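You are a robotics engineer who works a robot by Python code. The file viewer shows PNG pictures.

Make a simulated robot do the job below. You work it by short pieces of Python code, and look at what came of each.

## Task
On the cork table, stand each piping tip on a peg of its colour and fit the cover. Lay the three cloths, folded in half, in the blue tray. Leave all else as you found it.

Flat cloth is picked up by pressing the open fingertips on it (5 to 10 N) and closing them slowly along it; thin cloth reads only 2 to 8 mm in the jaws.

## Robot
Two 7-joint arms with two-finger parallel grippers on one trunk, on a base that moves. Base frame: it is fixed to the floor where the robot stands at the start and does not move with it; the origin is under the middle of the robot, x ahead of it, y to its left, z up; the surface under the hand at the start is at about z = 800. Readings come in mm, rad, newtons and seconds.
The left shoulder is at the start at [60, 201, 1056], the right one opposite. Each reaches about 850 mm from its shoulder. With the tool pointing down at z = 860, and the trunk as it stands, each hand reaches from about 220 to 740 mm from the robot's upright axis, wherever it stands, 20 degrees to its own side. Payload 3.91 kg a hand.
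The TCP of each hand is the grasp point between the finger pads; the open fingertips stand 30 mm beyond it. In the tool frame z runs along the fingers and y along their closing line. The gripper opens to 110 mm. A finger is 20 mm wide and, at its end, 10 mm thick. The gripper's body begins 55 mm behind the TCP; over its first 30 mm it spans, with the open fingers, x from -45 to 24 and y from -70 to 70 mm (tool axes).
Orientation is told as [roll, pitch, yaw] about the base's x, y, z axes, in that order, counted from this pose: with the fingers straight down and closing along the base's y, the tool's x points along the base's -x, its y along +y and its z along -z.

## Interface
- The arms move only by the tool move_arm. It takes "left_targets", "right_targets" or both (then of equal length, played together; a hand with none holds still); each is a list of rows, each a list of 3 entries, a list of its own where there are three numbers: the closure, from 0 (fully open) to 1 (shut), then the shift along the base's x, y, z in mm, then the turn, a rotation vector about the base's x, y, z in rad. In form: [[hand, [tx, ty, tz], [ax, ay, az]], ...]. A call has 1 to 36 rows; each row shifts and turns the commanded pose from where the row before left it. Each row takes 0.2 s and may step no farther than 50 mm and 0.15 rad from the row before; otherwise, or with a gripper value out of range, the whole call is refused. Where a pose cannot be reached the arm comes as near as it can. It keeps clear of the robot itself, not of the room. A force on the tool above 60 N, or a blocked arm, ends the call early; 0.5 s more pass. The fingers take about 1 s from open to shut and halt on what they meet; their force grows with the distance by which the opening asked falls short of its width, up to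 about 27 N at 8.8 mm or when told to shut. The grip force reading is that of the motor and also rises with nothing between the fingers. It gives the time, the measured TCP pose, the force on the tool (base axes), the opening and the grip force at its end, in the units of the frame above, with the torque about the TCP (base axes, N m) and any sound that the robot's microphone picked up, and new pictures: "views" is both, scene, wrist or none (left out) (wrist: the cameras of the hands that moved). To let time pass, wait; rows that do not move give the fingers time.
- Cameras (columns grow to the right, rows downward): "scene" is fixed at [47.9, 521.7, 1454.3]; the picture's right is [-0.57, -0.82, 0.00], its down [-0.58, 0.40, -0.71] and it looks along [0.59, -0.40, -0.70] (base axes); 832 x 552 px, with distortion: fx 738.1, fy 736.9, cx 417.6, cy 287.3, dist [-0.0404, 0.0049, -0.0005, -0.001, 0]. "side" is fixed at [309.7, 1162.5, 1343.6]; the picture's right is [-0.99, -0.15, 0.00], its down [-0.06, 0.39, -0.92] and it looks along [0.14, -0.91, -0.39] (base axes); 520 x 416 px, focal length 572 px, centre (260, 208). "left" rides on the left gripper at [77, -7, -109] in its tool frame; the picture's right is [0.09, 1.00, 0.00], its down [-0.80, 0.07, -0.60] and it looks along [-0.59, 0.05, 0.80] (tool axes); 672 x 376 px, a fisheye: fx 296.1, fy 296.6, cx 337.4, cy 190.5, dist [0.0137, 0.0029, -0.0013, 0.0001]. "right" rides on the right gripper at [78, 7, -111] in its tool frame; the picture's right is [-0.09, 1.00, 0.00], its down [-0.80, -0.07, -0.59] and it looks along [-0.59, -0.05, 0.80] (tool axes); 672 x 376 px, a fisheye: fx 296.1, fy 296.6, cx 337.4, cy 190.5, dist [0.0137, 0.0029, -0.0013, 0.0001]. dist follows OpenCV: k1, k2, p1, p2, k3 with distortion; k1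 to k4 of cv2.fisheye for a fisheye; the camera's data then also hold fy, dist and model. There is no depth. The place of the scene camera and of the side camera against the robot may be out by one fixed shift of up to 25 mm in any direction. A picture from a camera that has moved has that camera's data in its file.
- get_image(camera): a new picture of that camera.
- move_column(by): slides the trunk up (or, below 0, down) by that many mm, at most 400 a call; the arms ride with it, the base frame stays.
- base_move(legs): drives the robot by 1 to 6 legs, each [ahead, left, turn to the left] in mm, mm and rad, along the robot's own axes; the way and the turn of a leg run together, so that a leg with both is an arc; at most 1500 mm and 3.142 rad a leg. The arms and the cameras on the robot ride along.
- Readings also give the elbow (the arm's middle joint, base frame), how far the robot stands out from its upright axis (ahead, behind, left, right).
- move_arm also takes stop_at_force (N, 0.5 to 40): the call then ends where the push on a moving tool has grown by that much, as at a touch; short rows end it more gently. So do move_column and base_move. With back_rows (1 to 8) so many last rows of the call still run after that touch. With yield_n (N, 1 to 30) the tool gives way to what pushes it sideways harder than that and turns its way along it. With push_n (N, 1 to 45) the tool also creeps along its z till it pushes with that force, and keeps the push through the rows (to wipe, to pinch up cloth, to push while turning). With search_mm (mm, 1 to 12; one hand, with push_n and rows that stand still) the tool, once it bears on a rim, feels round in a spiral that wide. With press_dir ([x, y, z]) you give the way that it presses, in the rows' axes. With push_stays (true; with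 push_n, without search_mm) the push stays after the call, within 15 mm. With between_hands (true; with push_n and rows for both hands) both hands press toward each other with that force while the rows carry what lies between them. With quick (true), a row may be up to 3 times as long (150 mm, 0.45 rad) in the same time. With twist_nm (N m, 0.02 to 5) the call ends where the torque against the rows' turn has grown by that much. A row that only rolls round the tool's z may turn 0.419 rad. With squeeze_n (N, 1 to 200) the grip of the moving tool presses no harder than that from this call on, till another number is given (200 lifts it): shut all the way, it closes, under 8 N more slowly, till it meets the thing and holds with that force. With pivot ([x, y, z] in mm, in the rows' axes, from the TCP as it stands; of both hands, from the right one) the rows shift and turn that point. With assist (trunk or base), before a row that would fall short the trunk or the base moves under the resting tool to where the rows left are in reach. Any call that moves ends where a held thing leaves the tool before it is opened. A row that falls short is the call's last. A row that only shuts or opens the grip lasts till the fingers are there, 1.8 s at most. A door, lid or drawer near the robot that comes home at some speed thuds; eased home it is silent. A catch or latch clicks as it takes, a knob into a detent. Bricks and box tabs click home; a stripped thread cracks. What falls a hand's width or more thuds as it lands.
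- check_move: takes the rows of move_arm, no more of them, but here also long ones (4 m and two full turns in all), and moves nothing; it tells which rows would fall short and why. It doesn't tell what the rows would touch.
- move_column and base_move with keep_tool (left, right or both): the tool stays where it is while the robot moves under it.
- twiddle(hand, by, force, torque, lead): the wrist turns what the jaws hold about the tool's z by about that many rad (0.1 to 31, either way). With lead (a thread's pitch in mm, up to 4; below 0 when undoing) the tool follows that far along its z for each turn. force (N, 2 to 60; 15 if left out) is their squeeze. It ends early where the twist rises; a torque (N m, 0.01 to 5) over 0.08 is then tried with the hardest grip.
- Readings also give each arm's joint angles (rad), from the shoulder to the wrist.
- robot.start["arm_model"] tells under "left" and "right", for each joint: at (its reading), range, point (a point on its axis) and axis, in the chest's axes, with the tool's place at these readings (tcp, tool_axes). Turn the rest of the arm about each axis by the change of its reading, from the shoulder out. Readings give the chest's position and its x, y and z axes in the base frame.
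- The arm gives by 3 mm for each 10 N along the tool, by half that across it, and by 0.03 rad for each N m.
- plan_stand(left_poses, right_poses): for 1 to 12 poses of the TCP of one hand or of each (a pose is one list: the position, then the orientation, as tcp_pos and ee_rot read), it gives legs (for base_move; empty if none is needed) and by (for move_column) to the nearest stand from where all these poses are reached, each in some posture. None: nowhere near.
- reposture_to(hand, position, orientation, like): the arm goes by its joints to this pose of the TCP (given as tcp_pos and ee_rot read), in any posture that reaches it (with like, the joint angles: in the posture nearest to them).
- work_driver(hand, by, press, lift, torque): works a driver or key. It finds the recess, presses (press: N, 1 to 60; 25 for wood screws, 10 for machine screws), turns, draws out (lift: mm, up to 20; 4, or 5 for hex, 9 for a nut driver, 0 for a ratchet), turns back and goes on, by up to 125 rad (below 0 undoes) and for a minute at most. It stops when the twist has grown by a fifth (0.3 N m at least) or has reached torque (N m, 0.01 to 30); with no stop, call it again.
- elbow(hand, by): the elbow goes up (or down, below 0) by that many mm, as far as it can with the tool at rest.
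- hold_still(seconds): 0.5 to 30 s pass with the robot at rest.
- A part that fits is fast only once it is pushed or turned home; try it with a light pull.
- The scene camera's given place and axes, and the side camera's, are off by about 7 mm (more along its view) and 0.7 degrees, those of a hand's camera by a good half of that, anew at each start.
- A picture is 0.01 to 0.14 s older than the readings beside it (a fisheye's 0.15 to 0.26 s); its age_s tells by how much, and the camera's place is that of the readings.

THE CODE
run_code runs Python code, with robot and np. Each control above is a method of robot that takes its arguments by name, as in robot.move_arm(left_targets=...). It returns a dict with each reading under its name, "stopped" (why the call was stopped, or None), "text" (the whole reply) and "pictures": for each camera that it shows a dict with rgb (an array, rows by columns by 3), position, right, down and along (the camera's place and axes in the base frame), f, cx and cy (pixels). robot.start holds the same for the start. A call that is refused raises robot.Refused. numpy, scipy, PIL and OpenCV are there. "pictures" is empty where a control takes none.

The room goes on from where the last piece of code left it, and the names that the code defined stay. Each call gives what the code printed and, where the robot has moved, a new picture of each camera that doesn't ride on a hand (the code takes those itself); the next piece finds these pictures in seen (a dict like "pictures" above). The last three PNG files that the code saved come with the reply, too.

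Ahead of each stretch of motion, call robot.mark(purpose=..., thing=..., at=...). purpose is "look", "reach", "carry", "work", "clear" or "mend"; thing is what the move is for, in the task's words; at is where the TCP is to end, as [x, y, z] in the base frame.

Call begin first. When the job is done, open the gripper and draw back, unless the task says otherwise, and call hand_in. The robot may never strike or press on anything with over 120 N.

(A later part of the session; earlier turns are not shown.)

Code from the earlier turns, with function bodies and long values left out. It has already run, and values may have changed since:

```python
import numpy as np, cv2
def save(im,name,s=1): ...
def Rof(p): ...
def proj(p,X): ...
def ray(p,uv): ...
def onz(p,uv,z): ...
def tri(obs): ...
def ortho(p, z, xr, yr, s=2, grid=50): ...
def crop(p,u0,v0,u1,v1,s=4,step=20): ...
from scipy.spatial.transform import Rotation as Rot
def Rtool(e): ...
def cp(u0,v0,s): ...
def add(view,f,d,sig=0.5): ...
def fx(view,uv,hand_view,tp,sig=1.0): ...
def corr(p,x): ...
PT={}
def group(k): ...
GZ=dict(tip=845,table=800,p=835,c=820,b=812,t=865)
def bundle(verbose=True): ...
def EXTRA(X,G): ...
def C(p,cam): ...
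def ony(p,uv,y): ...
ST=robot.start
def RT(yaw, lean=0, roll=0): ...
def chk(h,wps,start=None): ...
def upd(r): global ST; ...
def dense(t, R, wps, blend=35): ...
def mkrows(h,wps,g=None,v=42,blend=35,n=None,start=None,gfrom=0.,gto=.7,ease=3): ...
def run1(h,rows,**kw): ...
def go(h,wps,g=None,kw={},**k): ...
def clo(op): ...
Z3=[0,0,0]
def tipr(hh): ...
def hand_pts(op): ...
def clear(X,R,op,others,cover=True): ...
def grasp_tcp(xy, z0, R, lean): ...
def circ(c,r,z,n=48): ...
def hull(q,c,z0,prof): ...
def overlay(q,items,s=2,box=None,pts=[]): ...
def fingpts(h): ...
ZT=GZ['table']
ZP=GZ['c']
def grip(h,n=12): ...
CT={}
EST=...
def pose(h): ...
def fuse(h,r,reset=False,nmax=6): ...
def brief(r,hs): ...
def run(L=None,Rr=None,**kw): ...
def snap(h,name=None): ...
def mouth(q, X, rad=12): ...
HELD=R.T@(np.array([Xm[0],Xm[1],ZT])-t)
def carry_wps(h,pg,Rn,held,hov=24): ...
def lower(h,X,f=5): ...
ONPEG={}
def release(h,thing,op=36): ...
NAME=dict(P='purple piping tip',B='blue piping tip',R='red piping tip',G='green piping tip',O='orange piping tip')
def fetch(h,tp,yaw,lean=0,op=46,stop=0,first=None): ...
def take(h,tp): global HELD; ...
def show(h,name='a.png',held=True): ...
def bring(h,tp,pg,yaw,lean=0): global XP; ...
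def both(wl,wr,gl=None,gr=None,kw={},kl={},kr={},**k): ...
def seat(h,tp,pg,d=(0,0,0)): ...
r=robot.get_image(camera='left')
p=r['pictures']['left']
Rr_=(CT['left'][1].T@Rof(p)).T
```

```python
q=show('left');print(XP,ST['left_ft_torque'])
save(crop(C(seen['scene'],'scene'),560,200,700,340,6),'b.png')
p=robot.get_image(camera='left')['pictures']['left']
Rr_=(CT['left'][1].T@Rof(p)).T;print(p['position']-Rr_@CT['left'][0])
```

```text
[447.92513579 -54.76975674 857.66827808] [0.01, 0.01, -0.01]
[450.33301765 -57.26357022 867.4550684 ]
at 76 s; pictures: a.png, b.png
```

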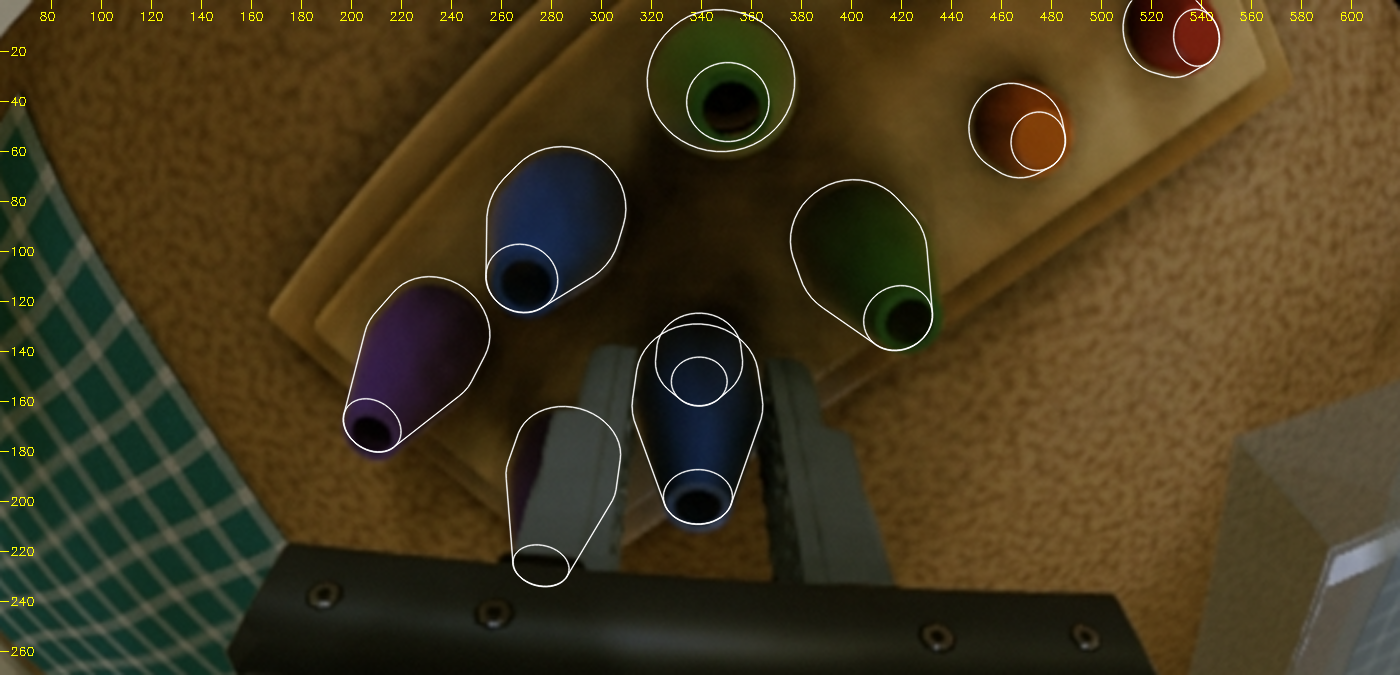

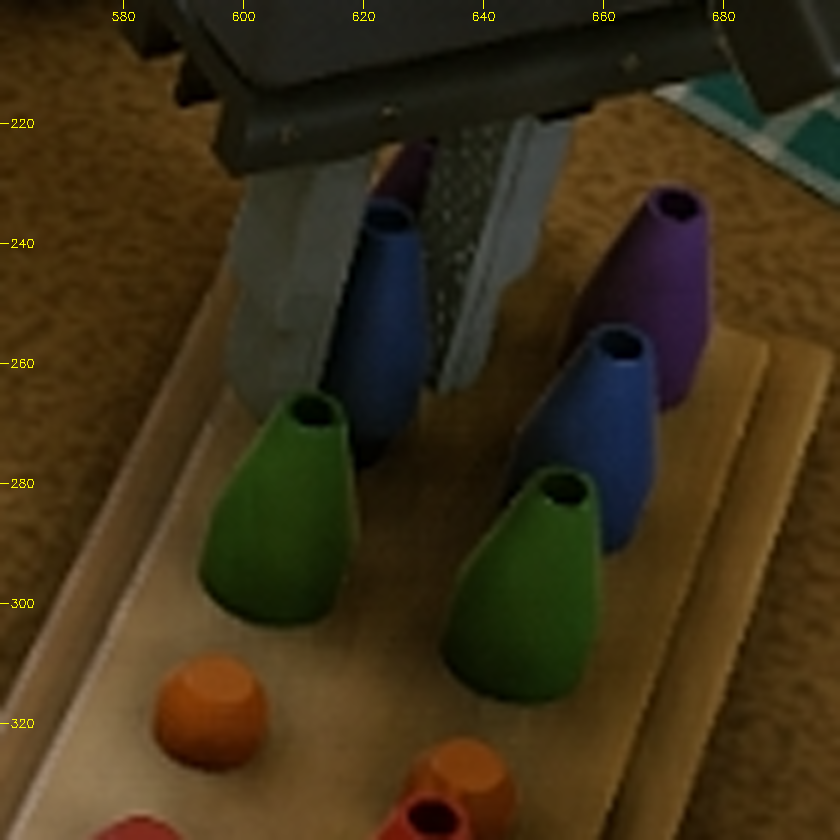

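```python
robot.mark(purpose='mend',thing='blue piping tip',at=XP.tolist())
rows=[[1,[-1.8,2.0,0],Z3]]+[[1,[0,0,-d],Z3] for d in(2.5,3,2.3,1.3,.8)]
r=run1('left',rows,stop_at_force=5)
t,R=pose('left');print((t+R@HELD)[2]-ZP)
q=show('left')
```

```text
t 77.7 stopped: None
  left [446.7, -55.6, 859.4] [0.002, 0.0, -0.293] est [447.2 -54.6 858.8] F [-0.8, 0.9, 3.0] open 27.2 gf 10.9
1.6312372062877785
at 78 s; pictures: scene, side, a.png
```

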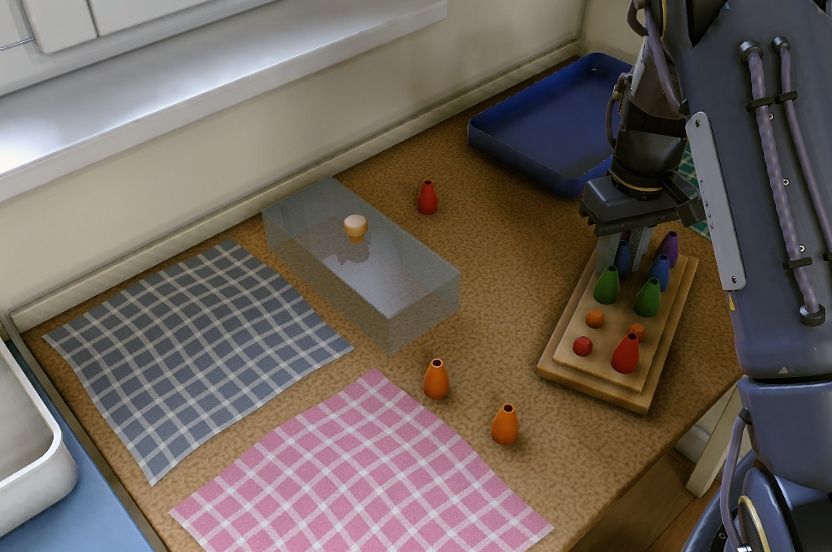

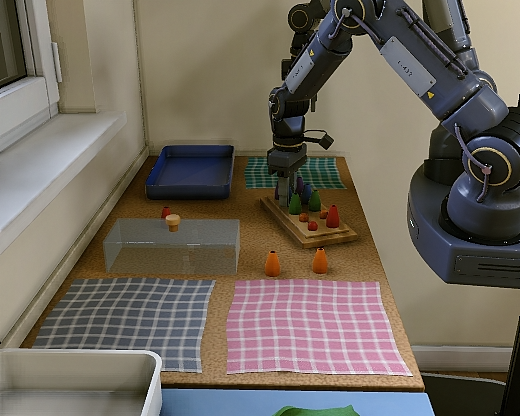

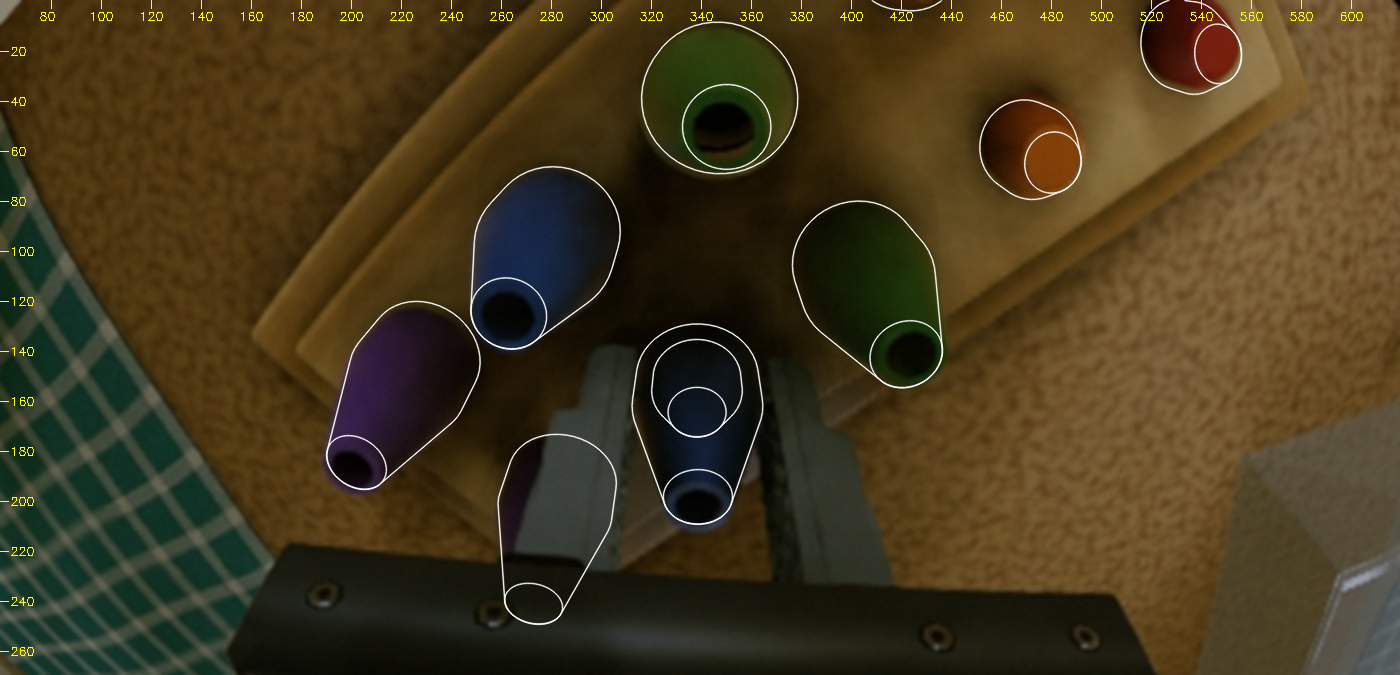

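```python
def fuse(h,r,reset=False,nmax=8):
    t=np.array(r[h+'_tcp_pos']);R=Rtool(r[h+'_ee_rot']);e=EST[h]
    d=t-e[0];dr=Rot.from_matrix(R@e[1].T).as_rotvec()
    if np.linalg.norm(d)>7 or np.linalg.norm(dr)>.03:
        print('  (pose of',h,'taken from the reading; off by',d.round(1),dr.round(3),')');EST[h]=[t,R,1];return
    if reset: e[0][2]=t[2];d[2]=0
    n=min(e[2]+1,nmax);EST[h]=[e[0]+d/n,Rot.from_rotvec(dr/n).as_matrix()@e[1],n]
EST['left'][0]=np.array([447.6,-54.9,858.5]);EST['left'][2]=4
release('left','blue piping tip');ONPEG['pBa']='B1'
fetch('left','R1',-10,lean=15,op=46,stop=1)
take('left','R1')
q=bring('left','R1','pRa',0,lean=15)
```

```text
t 78.5 stopped: None
  left [447.5, -54.3, 859.3] [0.004, 0.001, -0.293] est [447.6 -54.8 858.7] F [0.6, -0.5, 0.3] open 36.5 gf 0.1
t 81.4 stopped: None
  left [698.1, 46.8, 837.4] [0.003, -0.262, -0.176] est [699.1  46.4 836.1] F [1.1, -0.2, 0.4] open 46.3 gf 0.0
t 82.9 stopped: None
  left [698.1, 46.8, 837.8] [0.003, -0.262, -0.176] est [698.9  46.4 836.3] F [-0.6, 0.7, -0.1] open 27.7 gf 9.8
mouth [338.  205.7] [704.3  45.6 843.9] expected [704.8  45.3 844. ] held [ 4.3  0.1 36.7]
t 85.9 stopped: None
  left [377.8, 65.7, 883.1] [-0.005, -0.262, 0.003] est [377.5  65.7 883.4] F [0.1, -0.8, 0.7] open 27.7 gf 9.8
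at 86 s; pictures: scene, side, g.png, a.png
```

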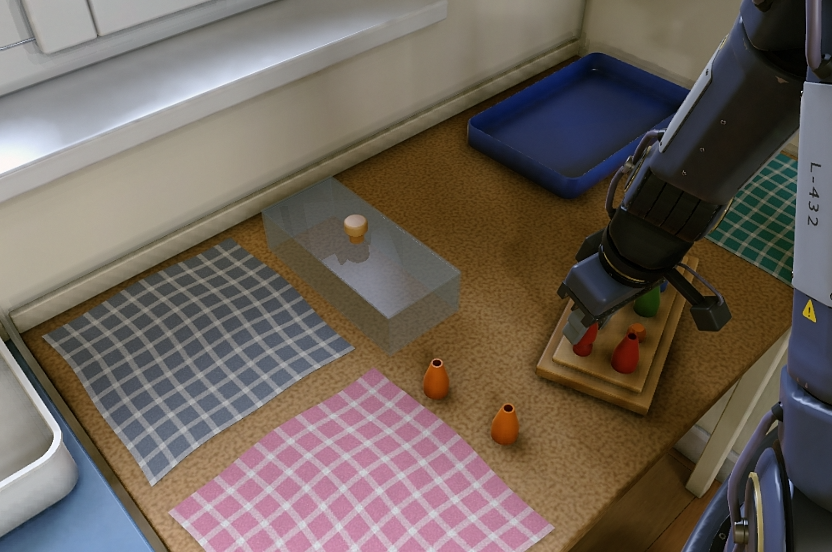

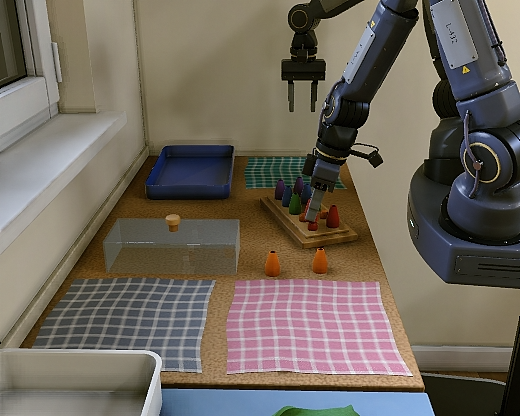

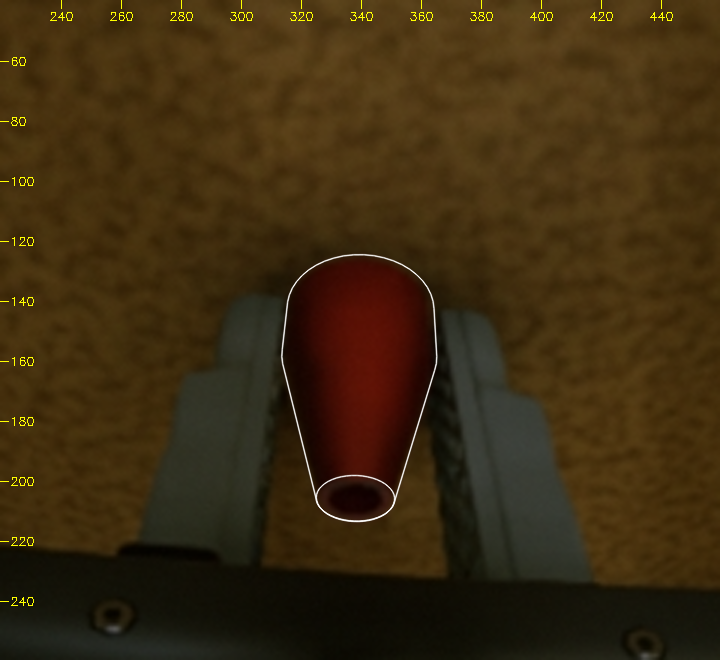

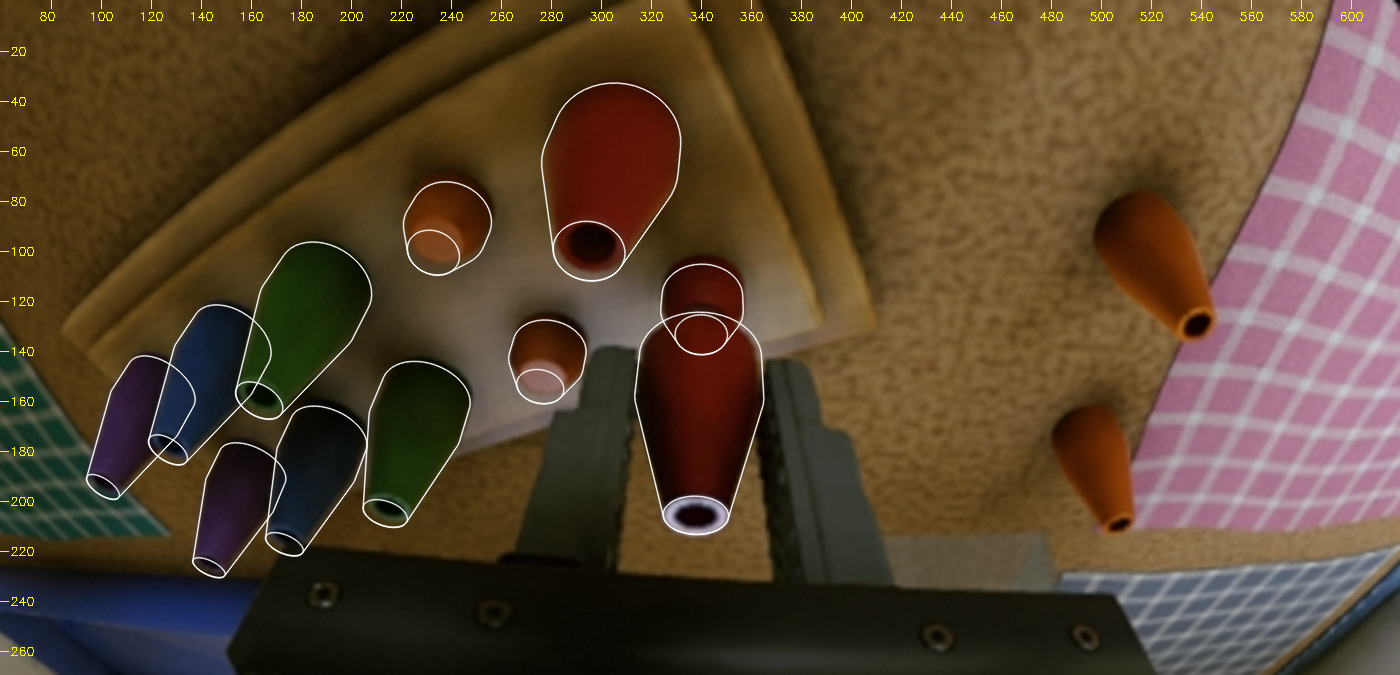

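```python
seat('left','R1','pRa',(-.9,0,0))
fetch('left','O1',-10,op=48,stop=.3)
take('left','O1')
q=bring('left','O1','pOa',-17)
```

```text
t 87.7 stopped: stopped in row 6 (left hand): the force on the tool changed by as much as was asked; the commanded pose now lies on the row's line, as far along as the tool got
  left [376.4, 67.3, 864.1] [-0.005, -0.26, 0.003] est [376.6  65.9 864.1] F [-2.9, 2.1, 0.9] open 27.3 gf 9.9
   ["stopped in row 6 (left hand): the force on the tool changed by as much as was asked; the commanded pose now lies on the row's line, as far along as the tool got"]
foot over plinth 4.7
Traceback (most recent call last):
  File "code27", line 2, in <module>
    seat('left','R1','pRa',(-.9,0,0))
    ~~~~^^^^^^^^^^^^^^^^^^^^^^^^^^^^^
  File "code21", line 5, in seat
    assert foot-ZP<4.5
           ^^^^^^^^^^^
AssertionError
at 88 s; pictures: scene, side
```

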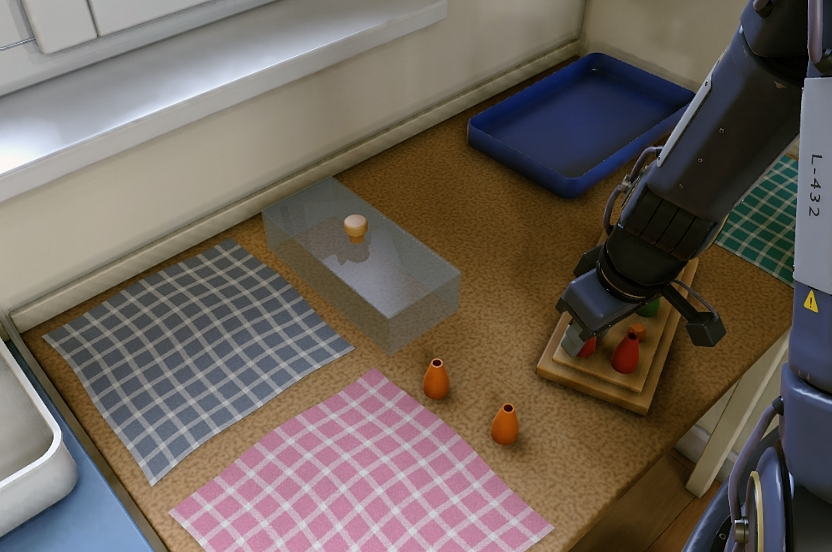

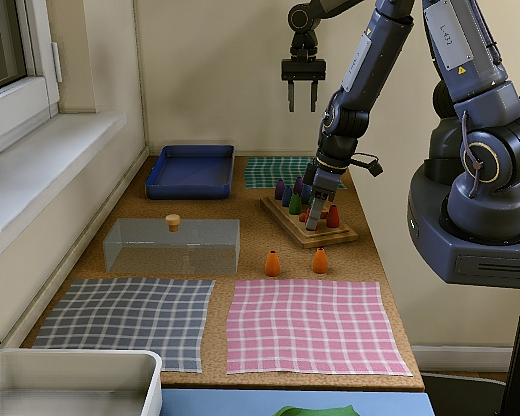

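```python
release('left','red piping tip');ONPEG['pRa']='R1'
fetch('left','O1',-10,op=48,stop=.3)
take('left','O1')
q=bring('left','O1','pOa',-17)
```

```text
t 89.0 stopped: None
  left [376.9, 67.2, 863.6] [-0.005, -0.26, 0.003] est [376.6  66.1 864. ] F [-0.1, 0.3, -0.7] open 36.3 gf 0.0
t 91.6 stopped: None
  left [441.8, 221.1, 834.9] [-0.004, 0.002, -0.174] est [444.2 219.5 833.7] F [-1.0, -0.3, -1.0] open 48.4 gf 0.1
t 93.4 stopped: None
  left [442.0, 220.4, 835.2] [-0.001, -0.005, -0.175] est [444.  219.6 833.9] F [0.4, 0.7, 1.6] open 27.3 gf 10.0
mouth [338.8 199.5] [444.1 219.5 843.9] expected [444.6 219.3 844. ] held [-0.2 -0.1 34.2]
t 95.9 stopped: None
  left [403.5, 25.6, 881.1] [0.002, -0.004, -0.299] est [404.1  25.5 881. ] F [-1.3, 0.8, -0.5] open 27.5 gf 9.5
at 96 s; pictures: scene, side, g.png, a.png
```

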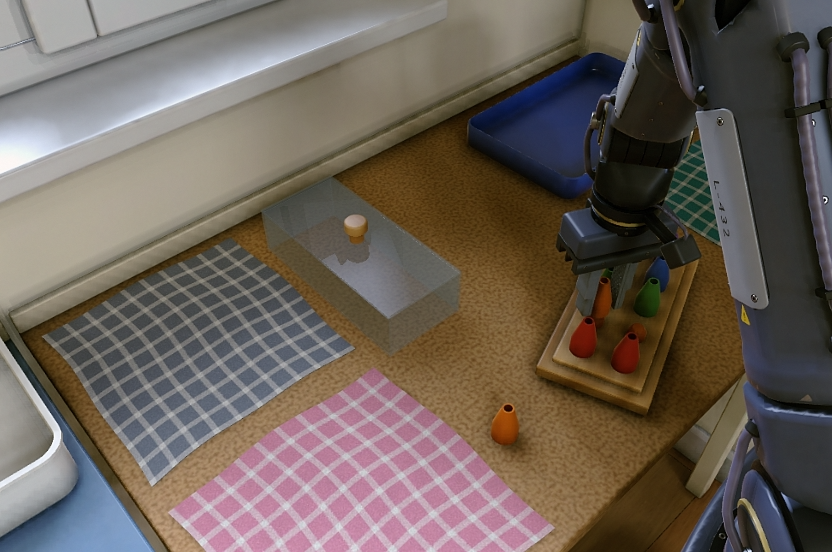

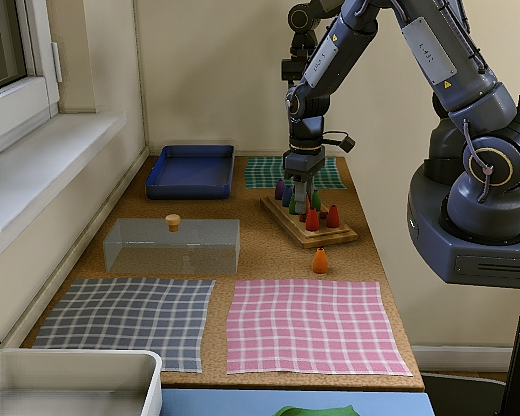

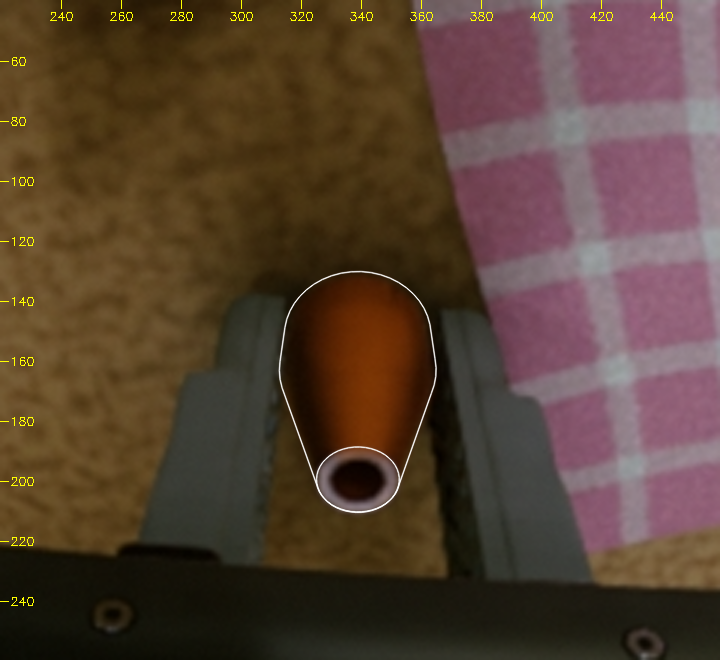

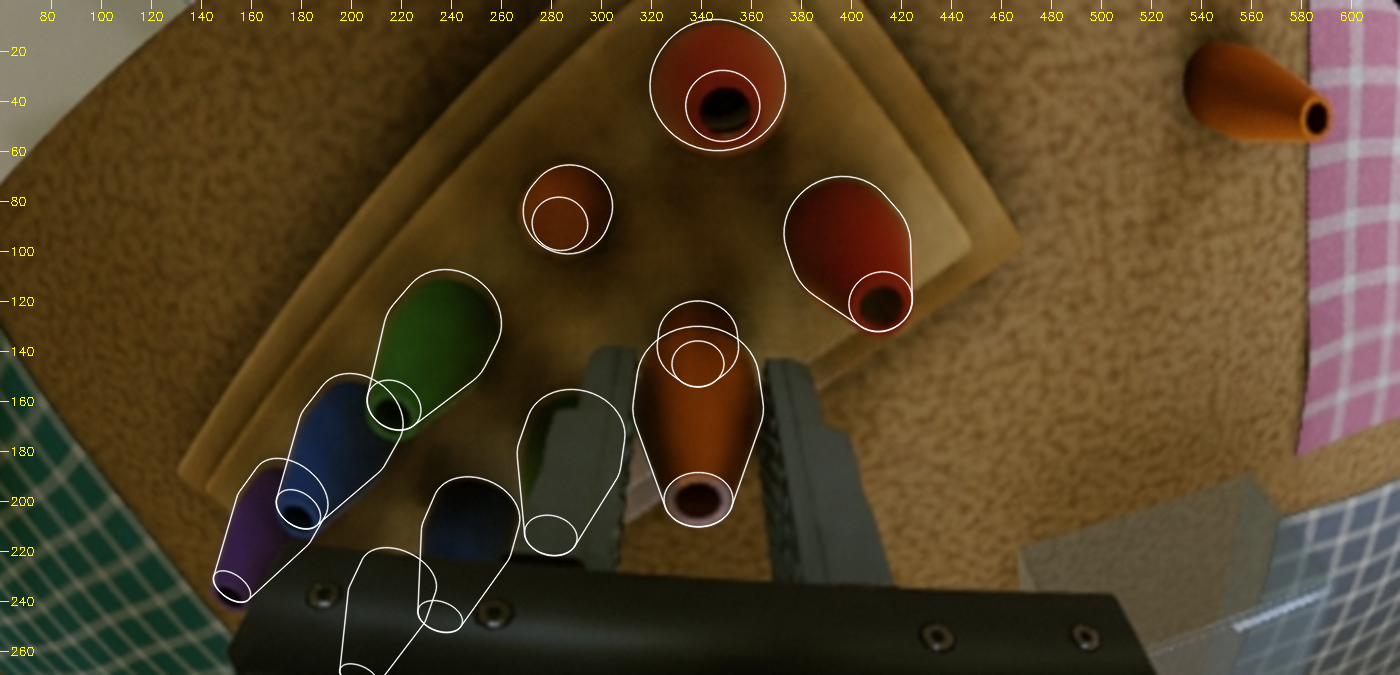

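```python
seat('left','O1','pOa',(0.2,0,0))
fetch('left','O2',-10,op=48,stop=0)
take('left','O2')
q=bring('left','O2','pOb',-17)
```

```text
t 97.6 stopped: stopped in row 6 (left hand): the force on the tool changed by as much as was asked; the commanded pose now lies on the row's line, as far along as the tool got
  left [403.1, 26.0, 860.7] [0.003, -0.002, -0.299] est [404.2  25.5 860.7] F [-1.7, 0.9, 0.1] open 27.5 gf 10.5
   ["stopped in row 6 (left hand): the force on the tool changed by as much as was asked; the commanded pose now lies on the row's line, as far along as the tool got"]
foot over plinth 3.7
t 98.6 stopped: None
  left [403.0, 26.3, 862.3] [0.003, -0.002, -0.299] est [404.   25.6 860.9] F [0.2, -0.3, -0.4] open 36.1 gf 0.0
t 101.2 stopped: None
  left [358.1, 194.2, 834.1] [0.0, 0.001, -0.176] est [357.4 194.8 833.4] F [0.3, 0.3, -0.3] open 48.0 gf 0.0
t 102.8 stopped: None
  left [358.2, 194.7, 834.5] [-0.002, 0.0, -0.176] est [357.5 194.8 833.5] F [0.8, 0.3, 1.2] open 27.7 gf 10.5
mouth [339.5 194.5] [354.5 195.3 843.9] expected [357.2 194.9 843.9] held [ 3.  -0.  33.7]
t 105.2 stopped: None
  left [364.9, 2.2, 878.7] [0.001, -0.002, -0.296] est [365.5   2.  880.4] F [-0.1, 0.5, 0.2] open 27.4 gf 10.1
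at 105 s; pictures: scene, side, g.png, a.png
```

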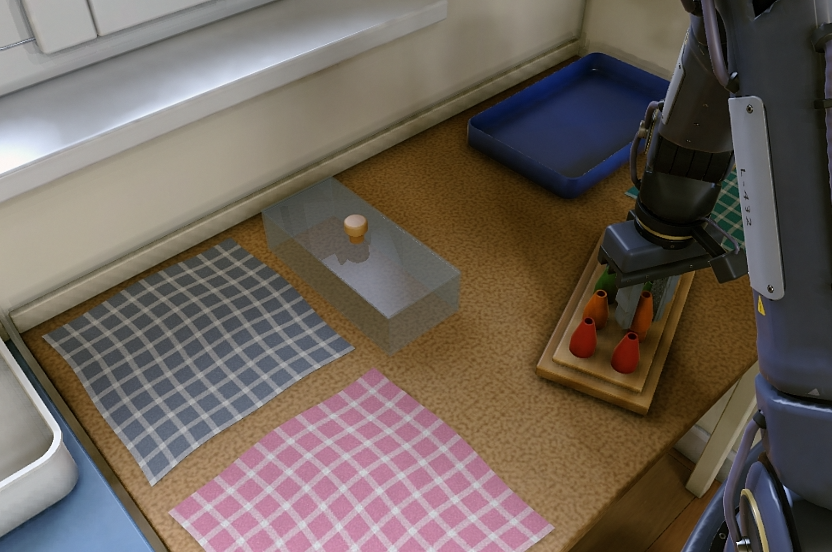

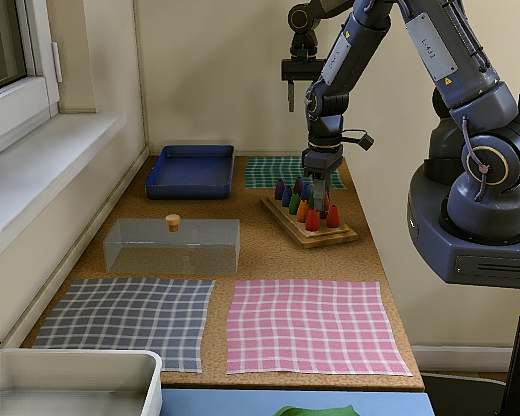

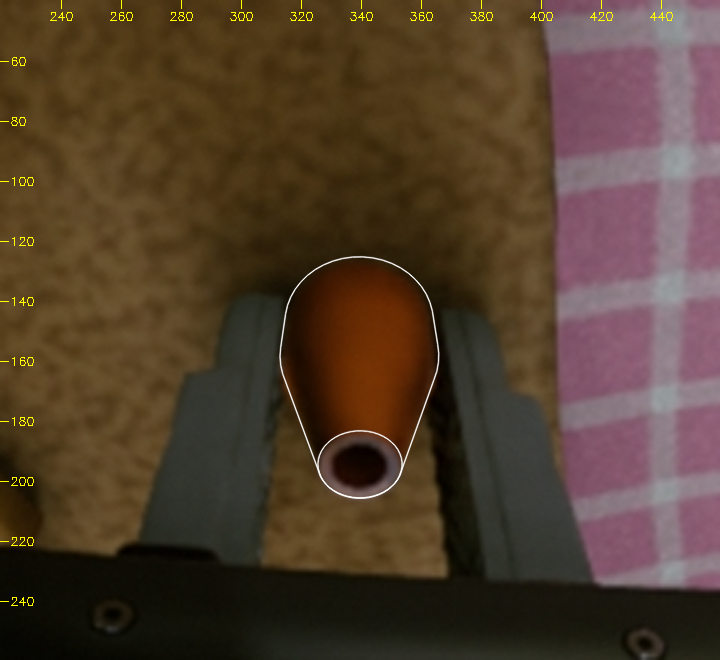

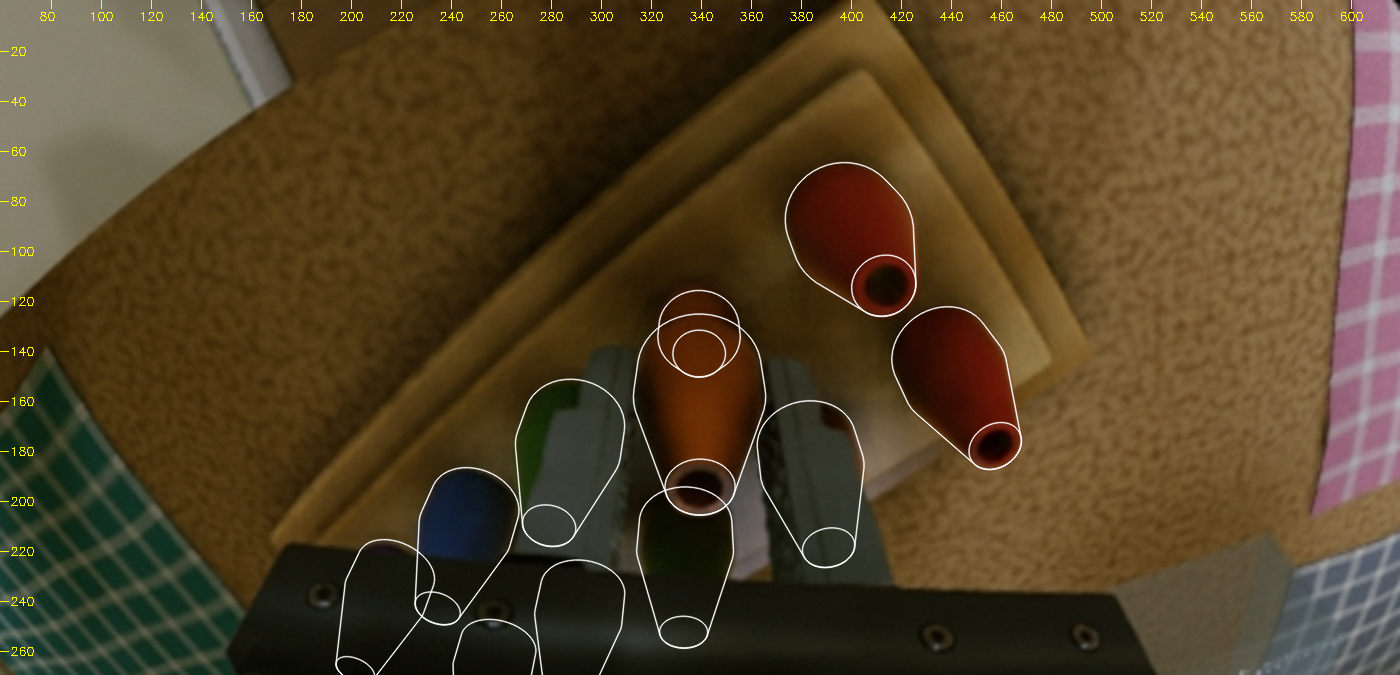

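```python
seat('left','O2','pOb',(-1.0,.4,1.2))
t,R=pose('left');KN=np.array([*(PT['tNL']+PT['tNR']+PT['tFL']+PT['tFR'])[:2]/4,0]);print(KN,PT['knob'])
KN=np.array([640.0,196.6,902.])
Rk=RT(96.9)
w=[(t+[0,0,80],R),(KN+[0,0,75],Rk),(KN+[0,0,42],Rk)]
print(chk('left',w+[(KN,Rk),(KN+[0,0,88],Rk),(np.array([405,-26,990.]),RT(28.3)),(np.array([405,-26,915.]),RT(28.3))])['text'])
robot.mark(purpose='reach',thing='cover',at=KN.tolist())
go('left',w,g=clo(52),blend=28,gfrom=.2)
q=snap('left','left2')
def boxpts(c,ang,L,W,z):
    e=np.array([np.cos(ang),np.sin(ang),0]);n=np.array([-e[1],e[0],0])
    return np.array([np.array([c[0],c[1],z])+a*L/2*e+b*W/2*n for a,b in[(1,1),(1,-1),(-1,-1),(-1,1)]])
def drawpoly(im,q,P,box,s,col=(255,255,255),closed=True):
    P=np.array(P,float);n=len(P);pts=np.vstack([np.linspace(P[i],P[(i+1)%n],20) for i in range(n if closed else n-1)])
    uv=np.round(((proj(q,pts)-[box[0],box[1]])+.5)*s*16-8).astype(np.int32);cv2.polylines(im,[uv],False,col,1,cv2.LINE_AA,4)
box=(40,0,640,270);im=overlay(q,[(KN,878.5,[(0,13),(14,13)])],2.5,box)
for z in(ZT,GZ['t']): drawpoly(im,q,boxpts(KN,np.radians(6.9),245,109.5,z),box,2.5)
save(im,'a.png');save(crop(q,*box,2.5),'b.png')
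```

```text
t 107.2 stopped: stopped in row 7 (left hand): the force on the tool changed by as much as was asked; the commanded pose now lies on the row's line, as far along as the tool got
  left [362.8, 3.3, 860.6] [0.001, -0.002, -0.296] est [364.4   2.5 860.6] F [-1.1, 0.2, 0.1] open 27.4 gf 10.2
   ["stopped in row 7 (left hand): the force on the tool changed by as much as was asked; the commanded pose now lies on the row's line, as far along as the tool got"]
foot over plinth 4.0
t 107.9 stopped: None
  left [364.1, 2.2, 861.0] [0.001, -0.001, -0.296] est [364.4   2.4 860.6] F [-0.3, 0.4, -0.6] open 36.6 gf 0.0
[638.74936032 196.40801402   0.        ] [640.02587323 196.82846917 892.84533017]
every row is in reach
t 112.2 stopped: None
  left [639.5, 194.5, 943.7] [-0.002, 0.001, 1.691] est [639.9 196.3 944. ] F [1.0, -0.8, -1.1] open 52.0 gf 0.1
at 112 s; pictures: scene, side, a.png, b.png
```

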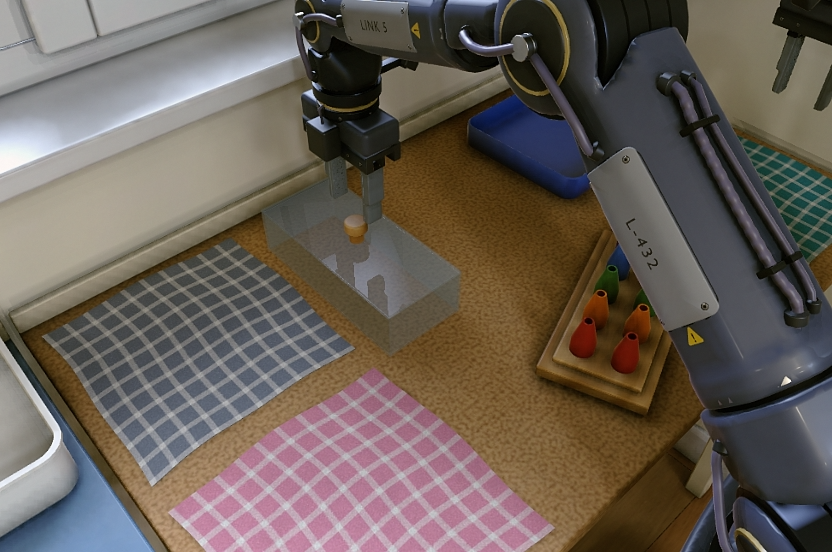

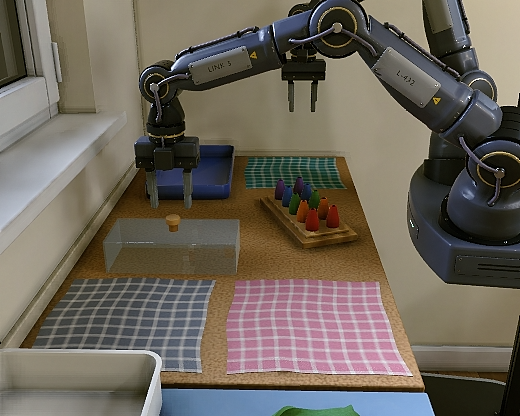

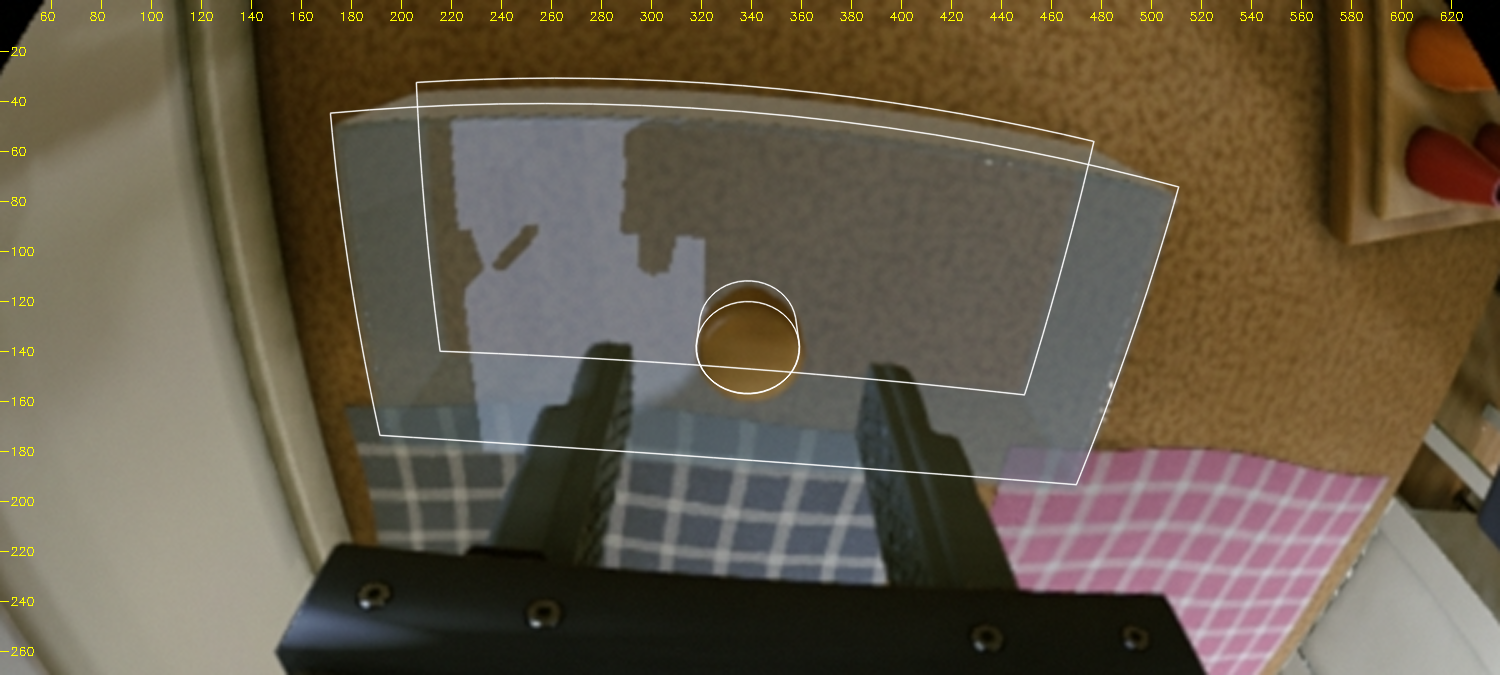

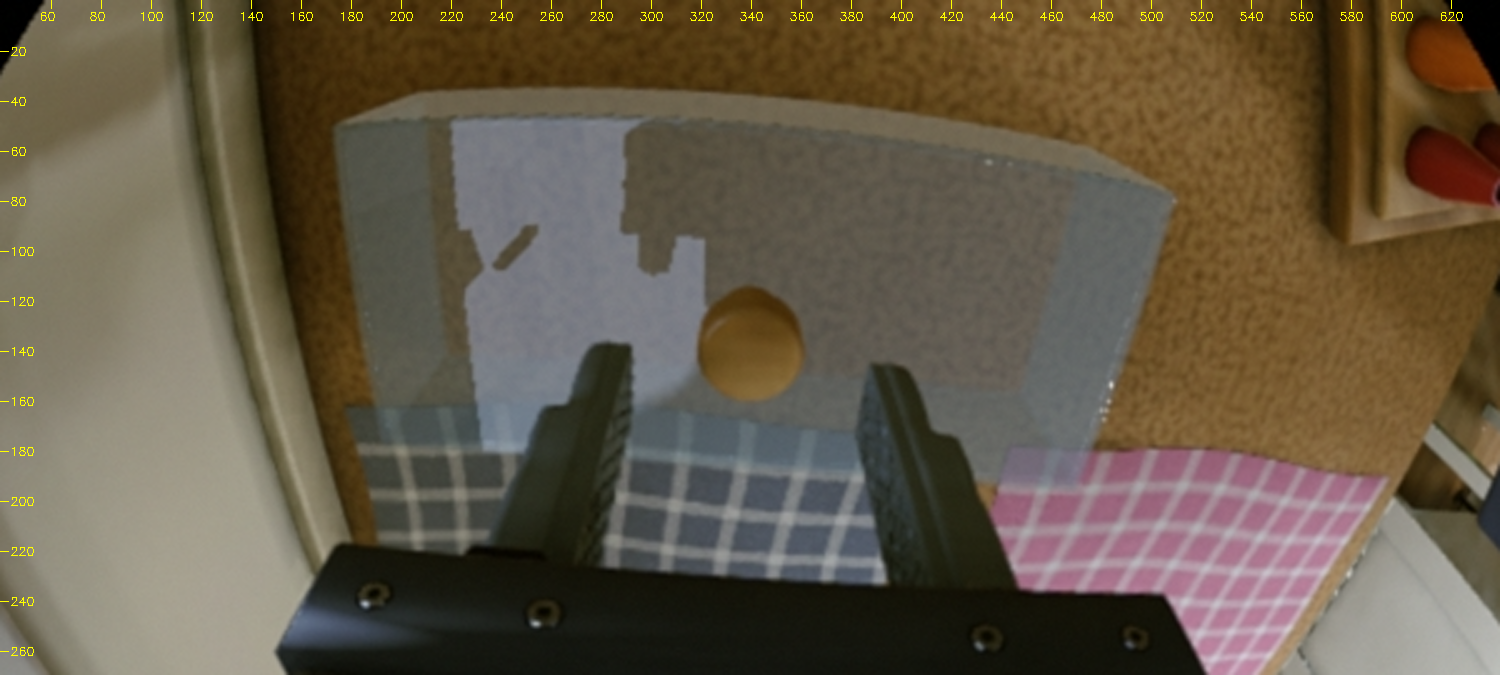

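```python
ONPEG['pOb']='O2'
go('left',[(KN+[-.8,1.2,0],Rk)],v=20)
grip('left',24)
q=snap('left','left3')
box=(40,0,640,270);im=overlay(q,[(KN,878.5,[(0,13),(14,13)])],2.5,box)
for z in(ZT,GZ['t']): drawpoly(im,q,boxpts(KN,np.radians(6.9),245,109.5,z),box,2.5)
def enh(im,g=1.0):
    a=im.astype(float);lo,hi=np.percentile(a,1),np.percentile(a,99);return (np.clip((a-lo)/(hi-lo),0,1)**g*255).astype(np.uint8)
save(im,'a.png');save(enh(crop(q,100,0,340,240,5)),'b.png');save(enh(crop(q,340,0,580,240,5)),'c.png')
```

```text
t 113.6 stopped: None
  left [639.0, 197.9, 901.7] [-0.001, 0.003, 1.69] est [639.2 197.8 902. ] F [0.7, 0.1, -0.1] open 52.0 gf 0.1
t 114.9 stopped: None
  left [639.1, 198.0, 901.9] [-0.001, -0.005, 1.689] est [639.2 197.8 902. ] F [0.4, -0.4, 0.8] open 27.2 gf 23.5
at 115 s; pictures: scene, side, a.png, b.png, c.png
```

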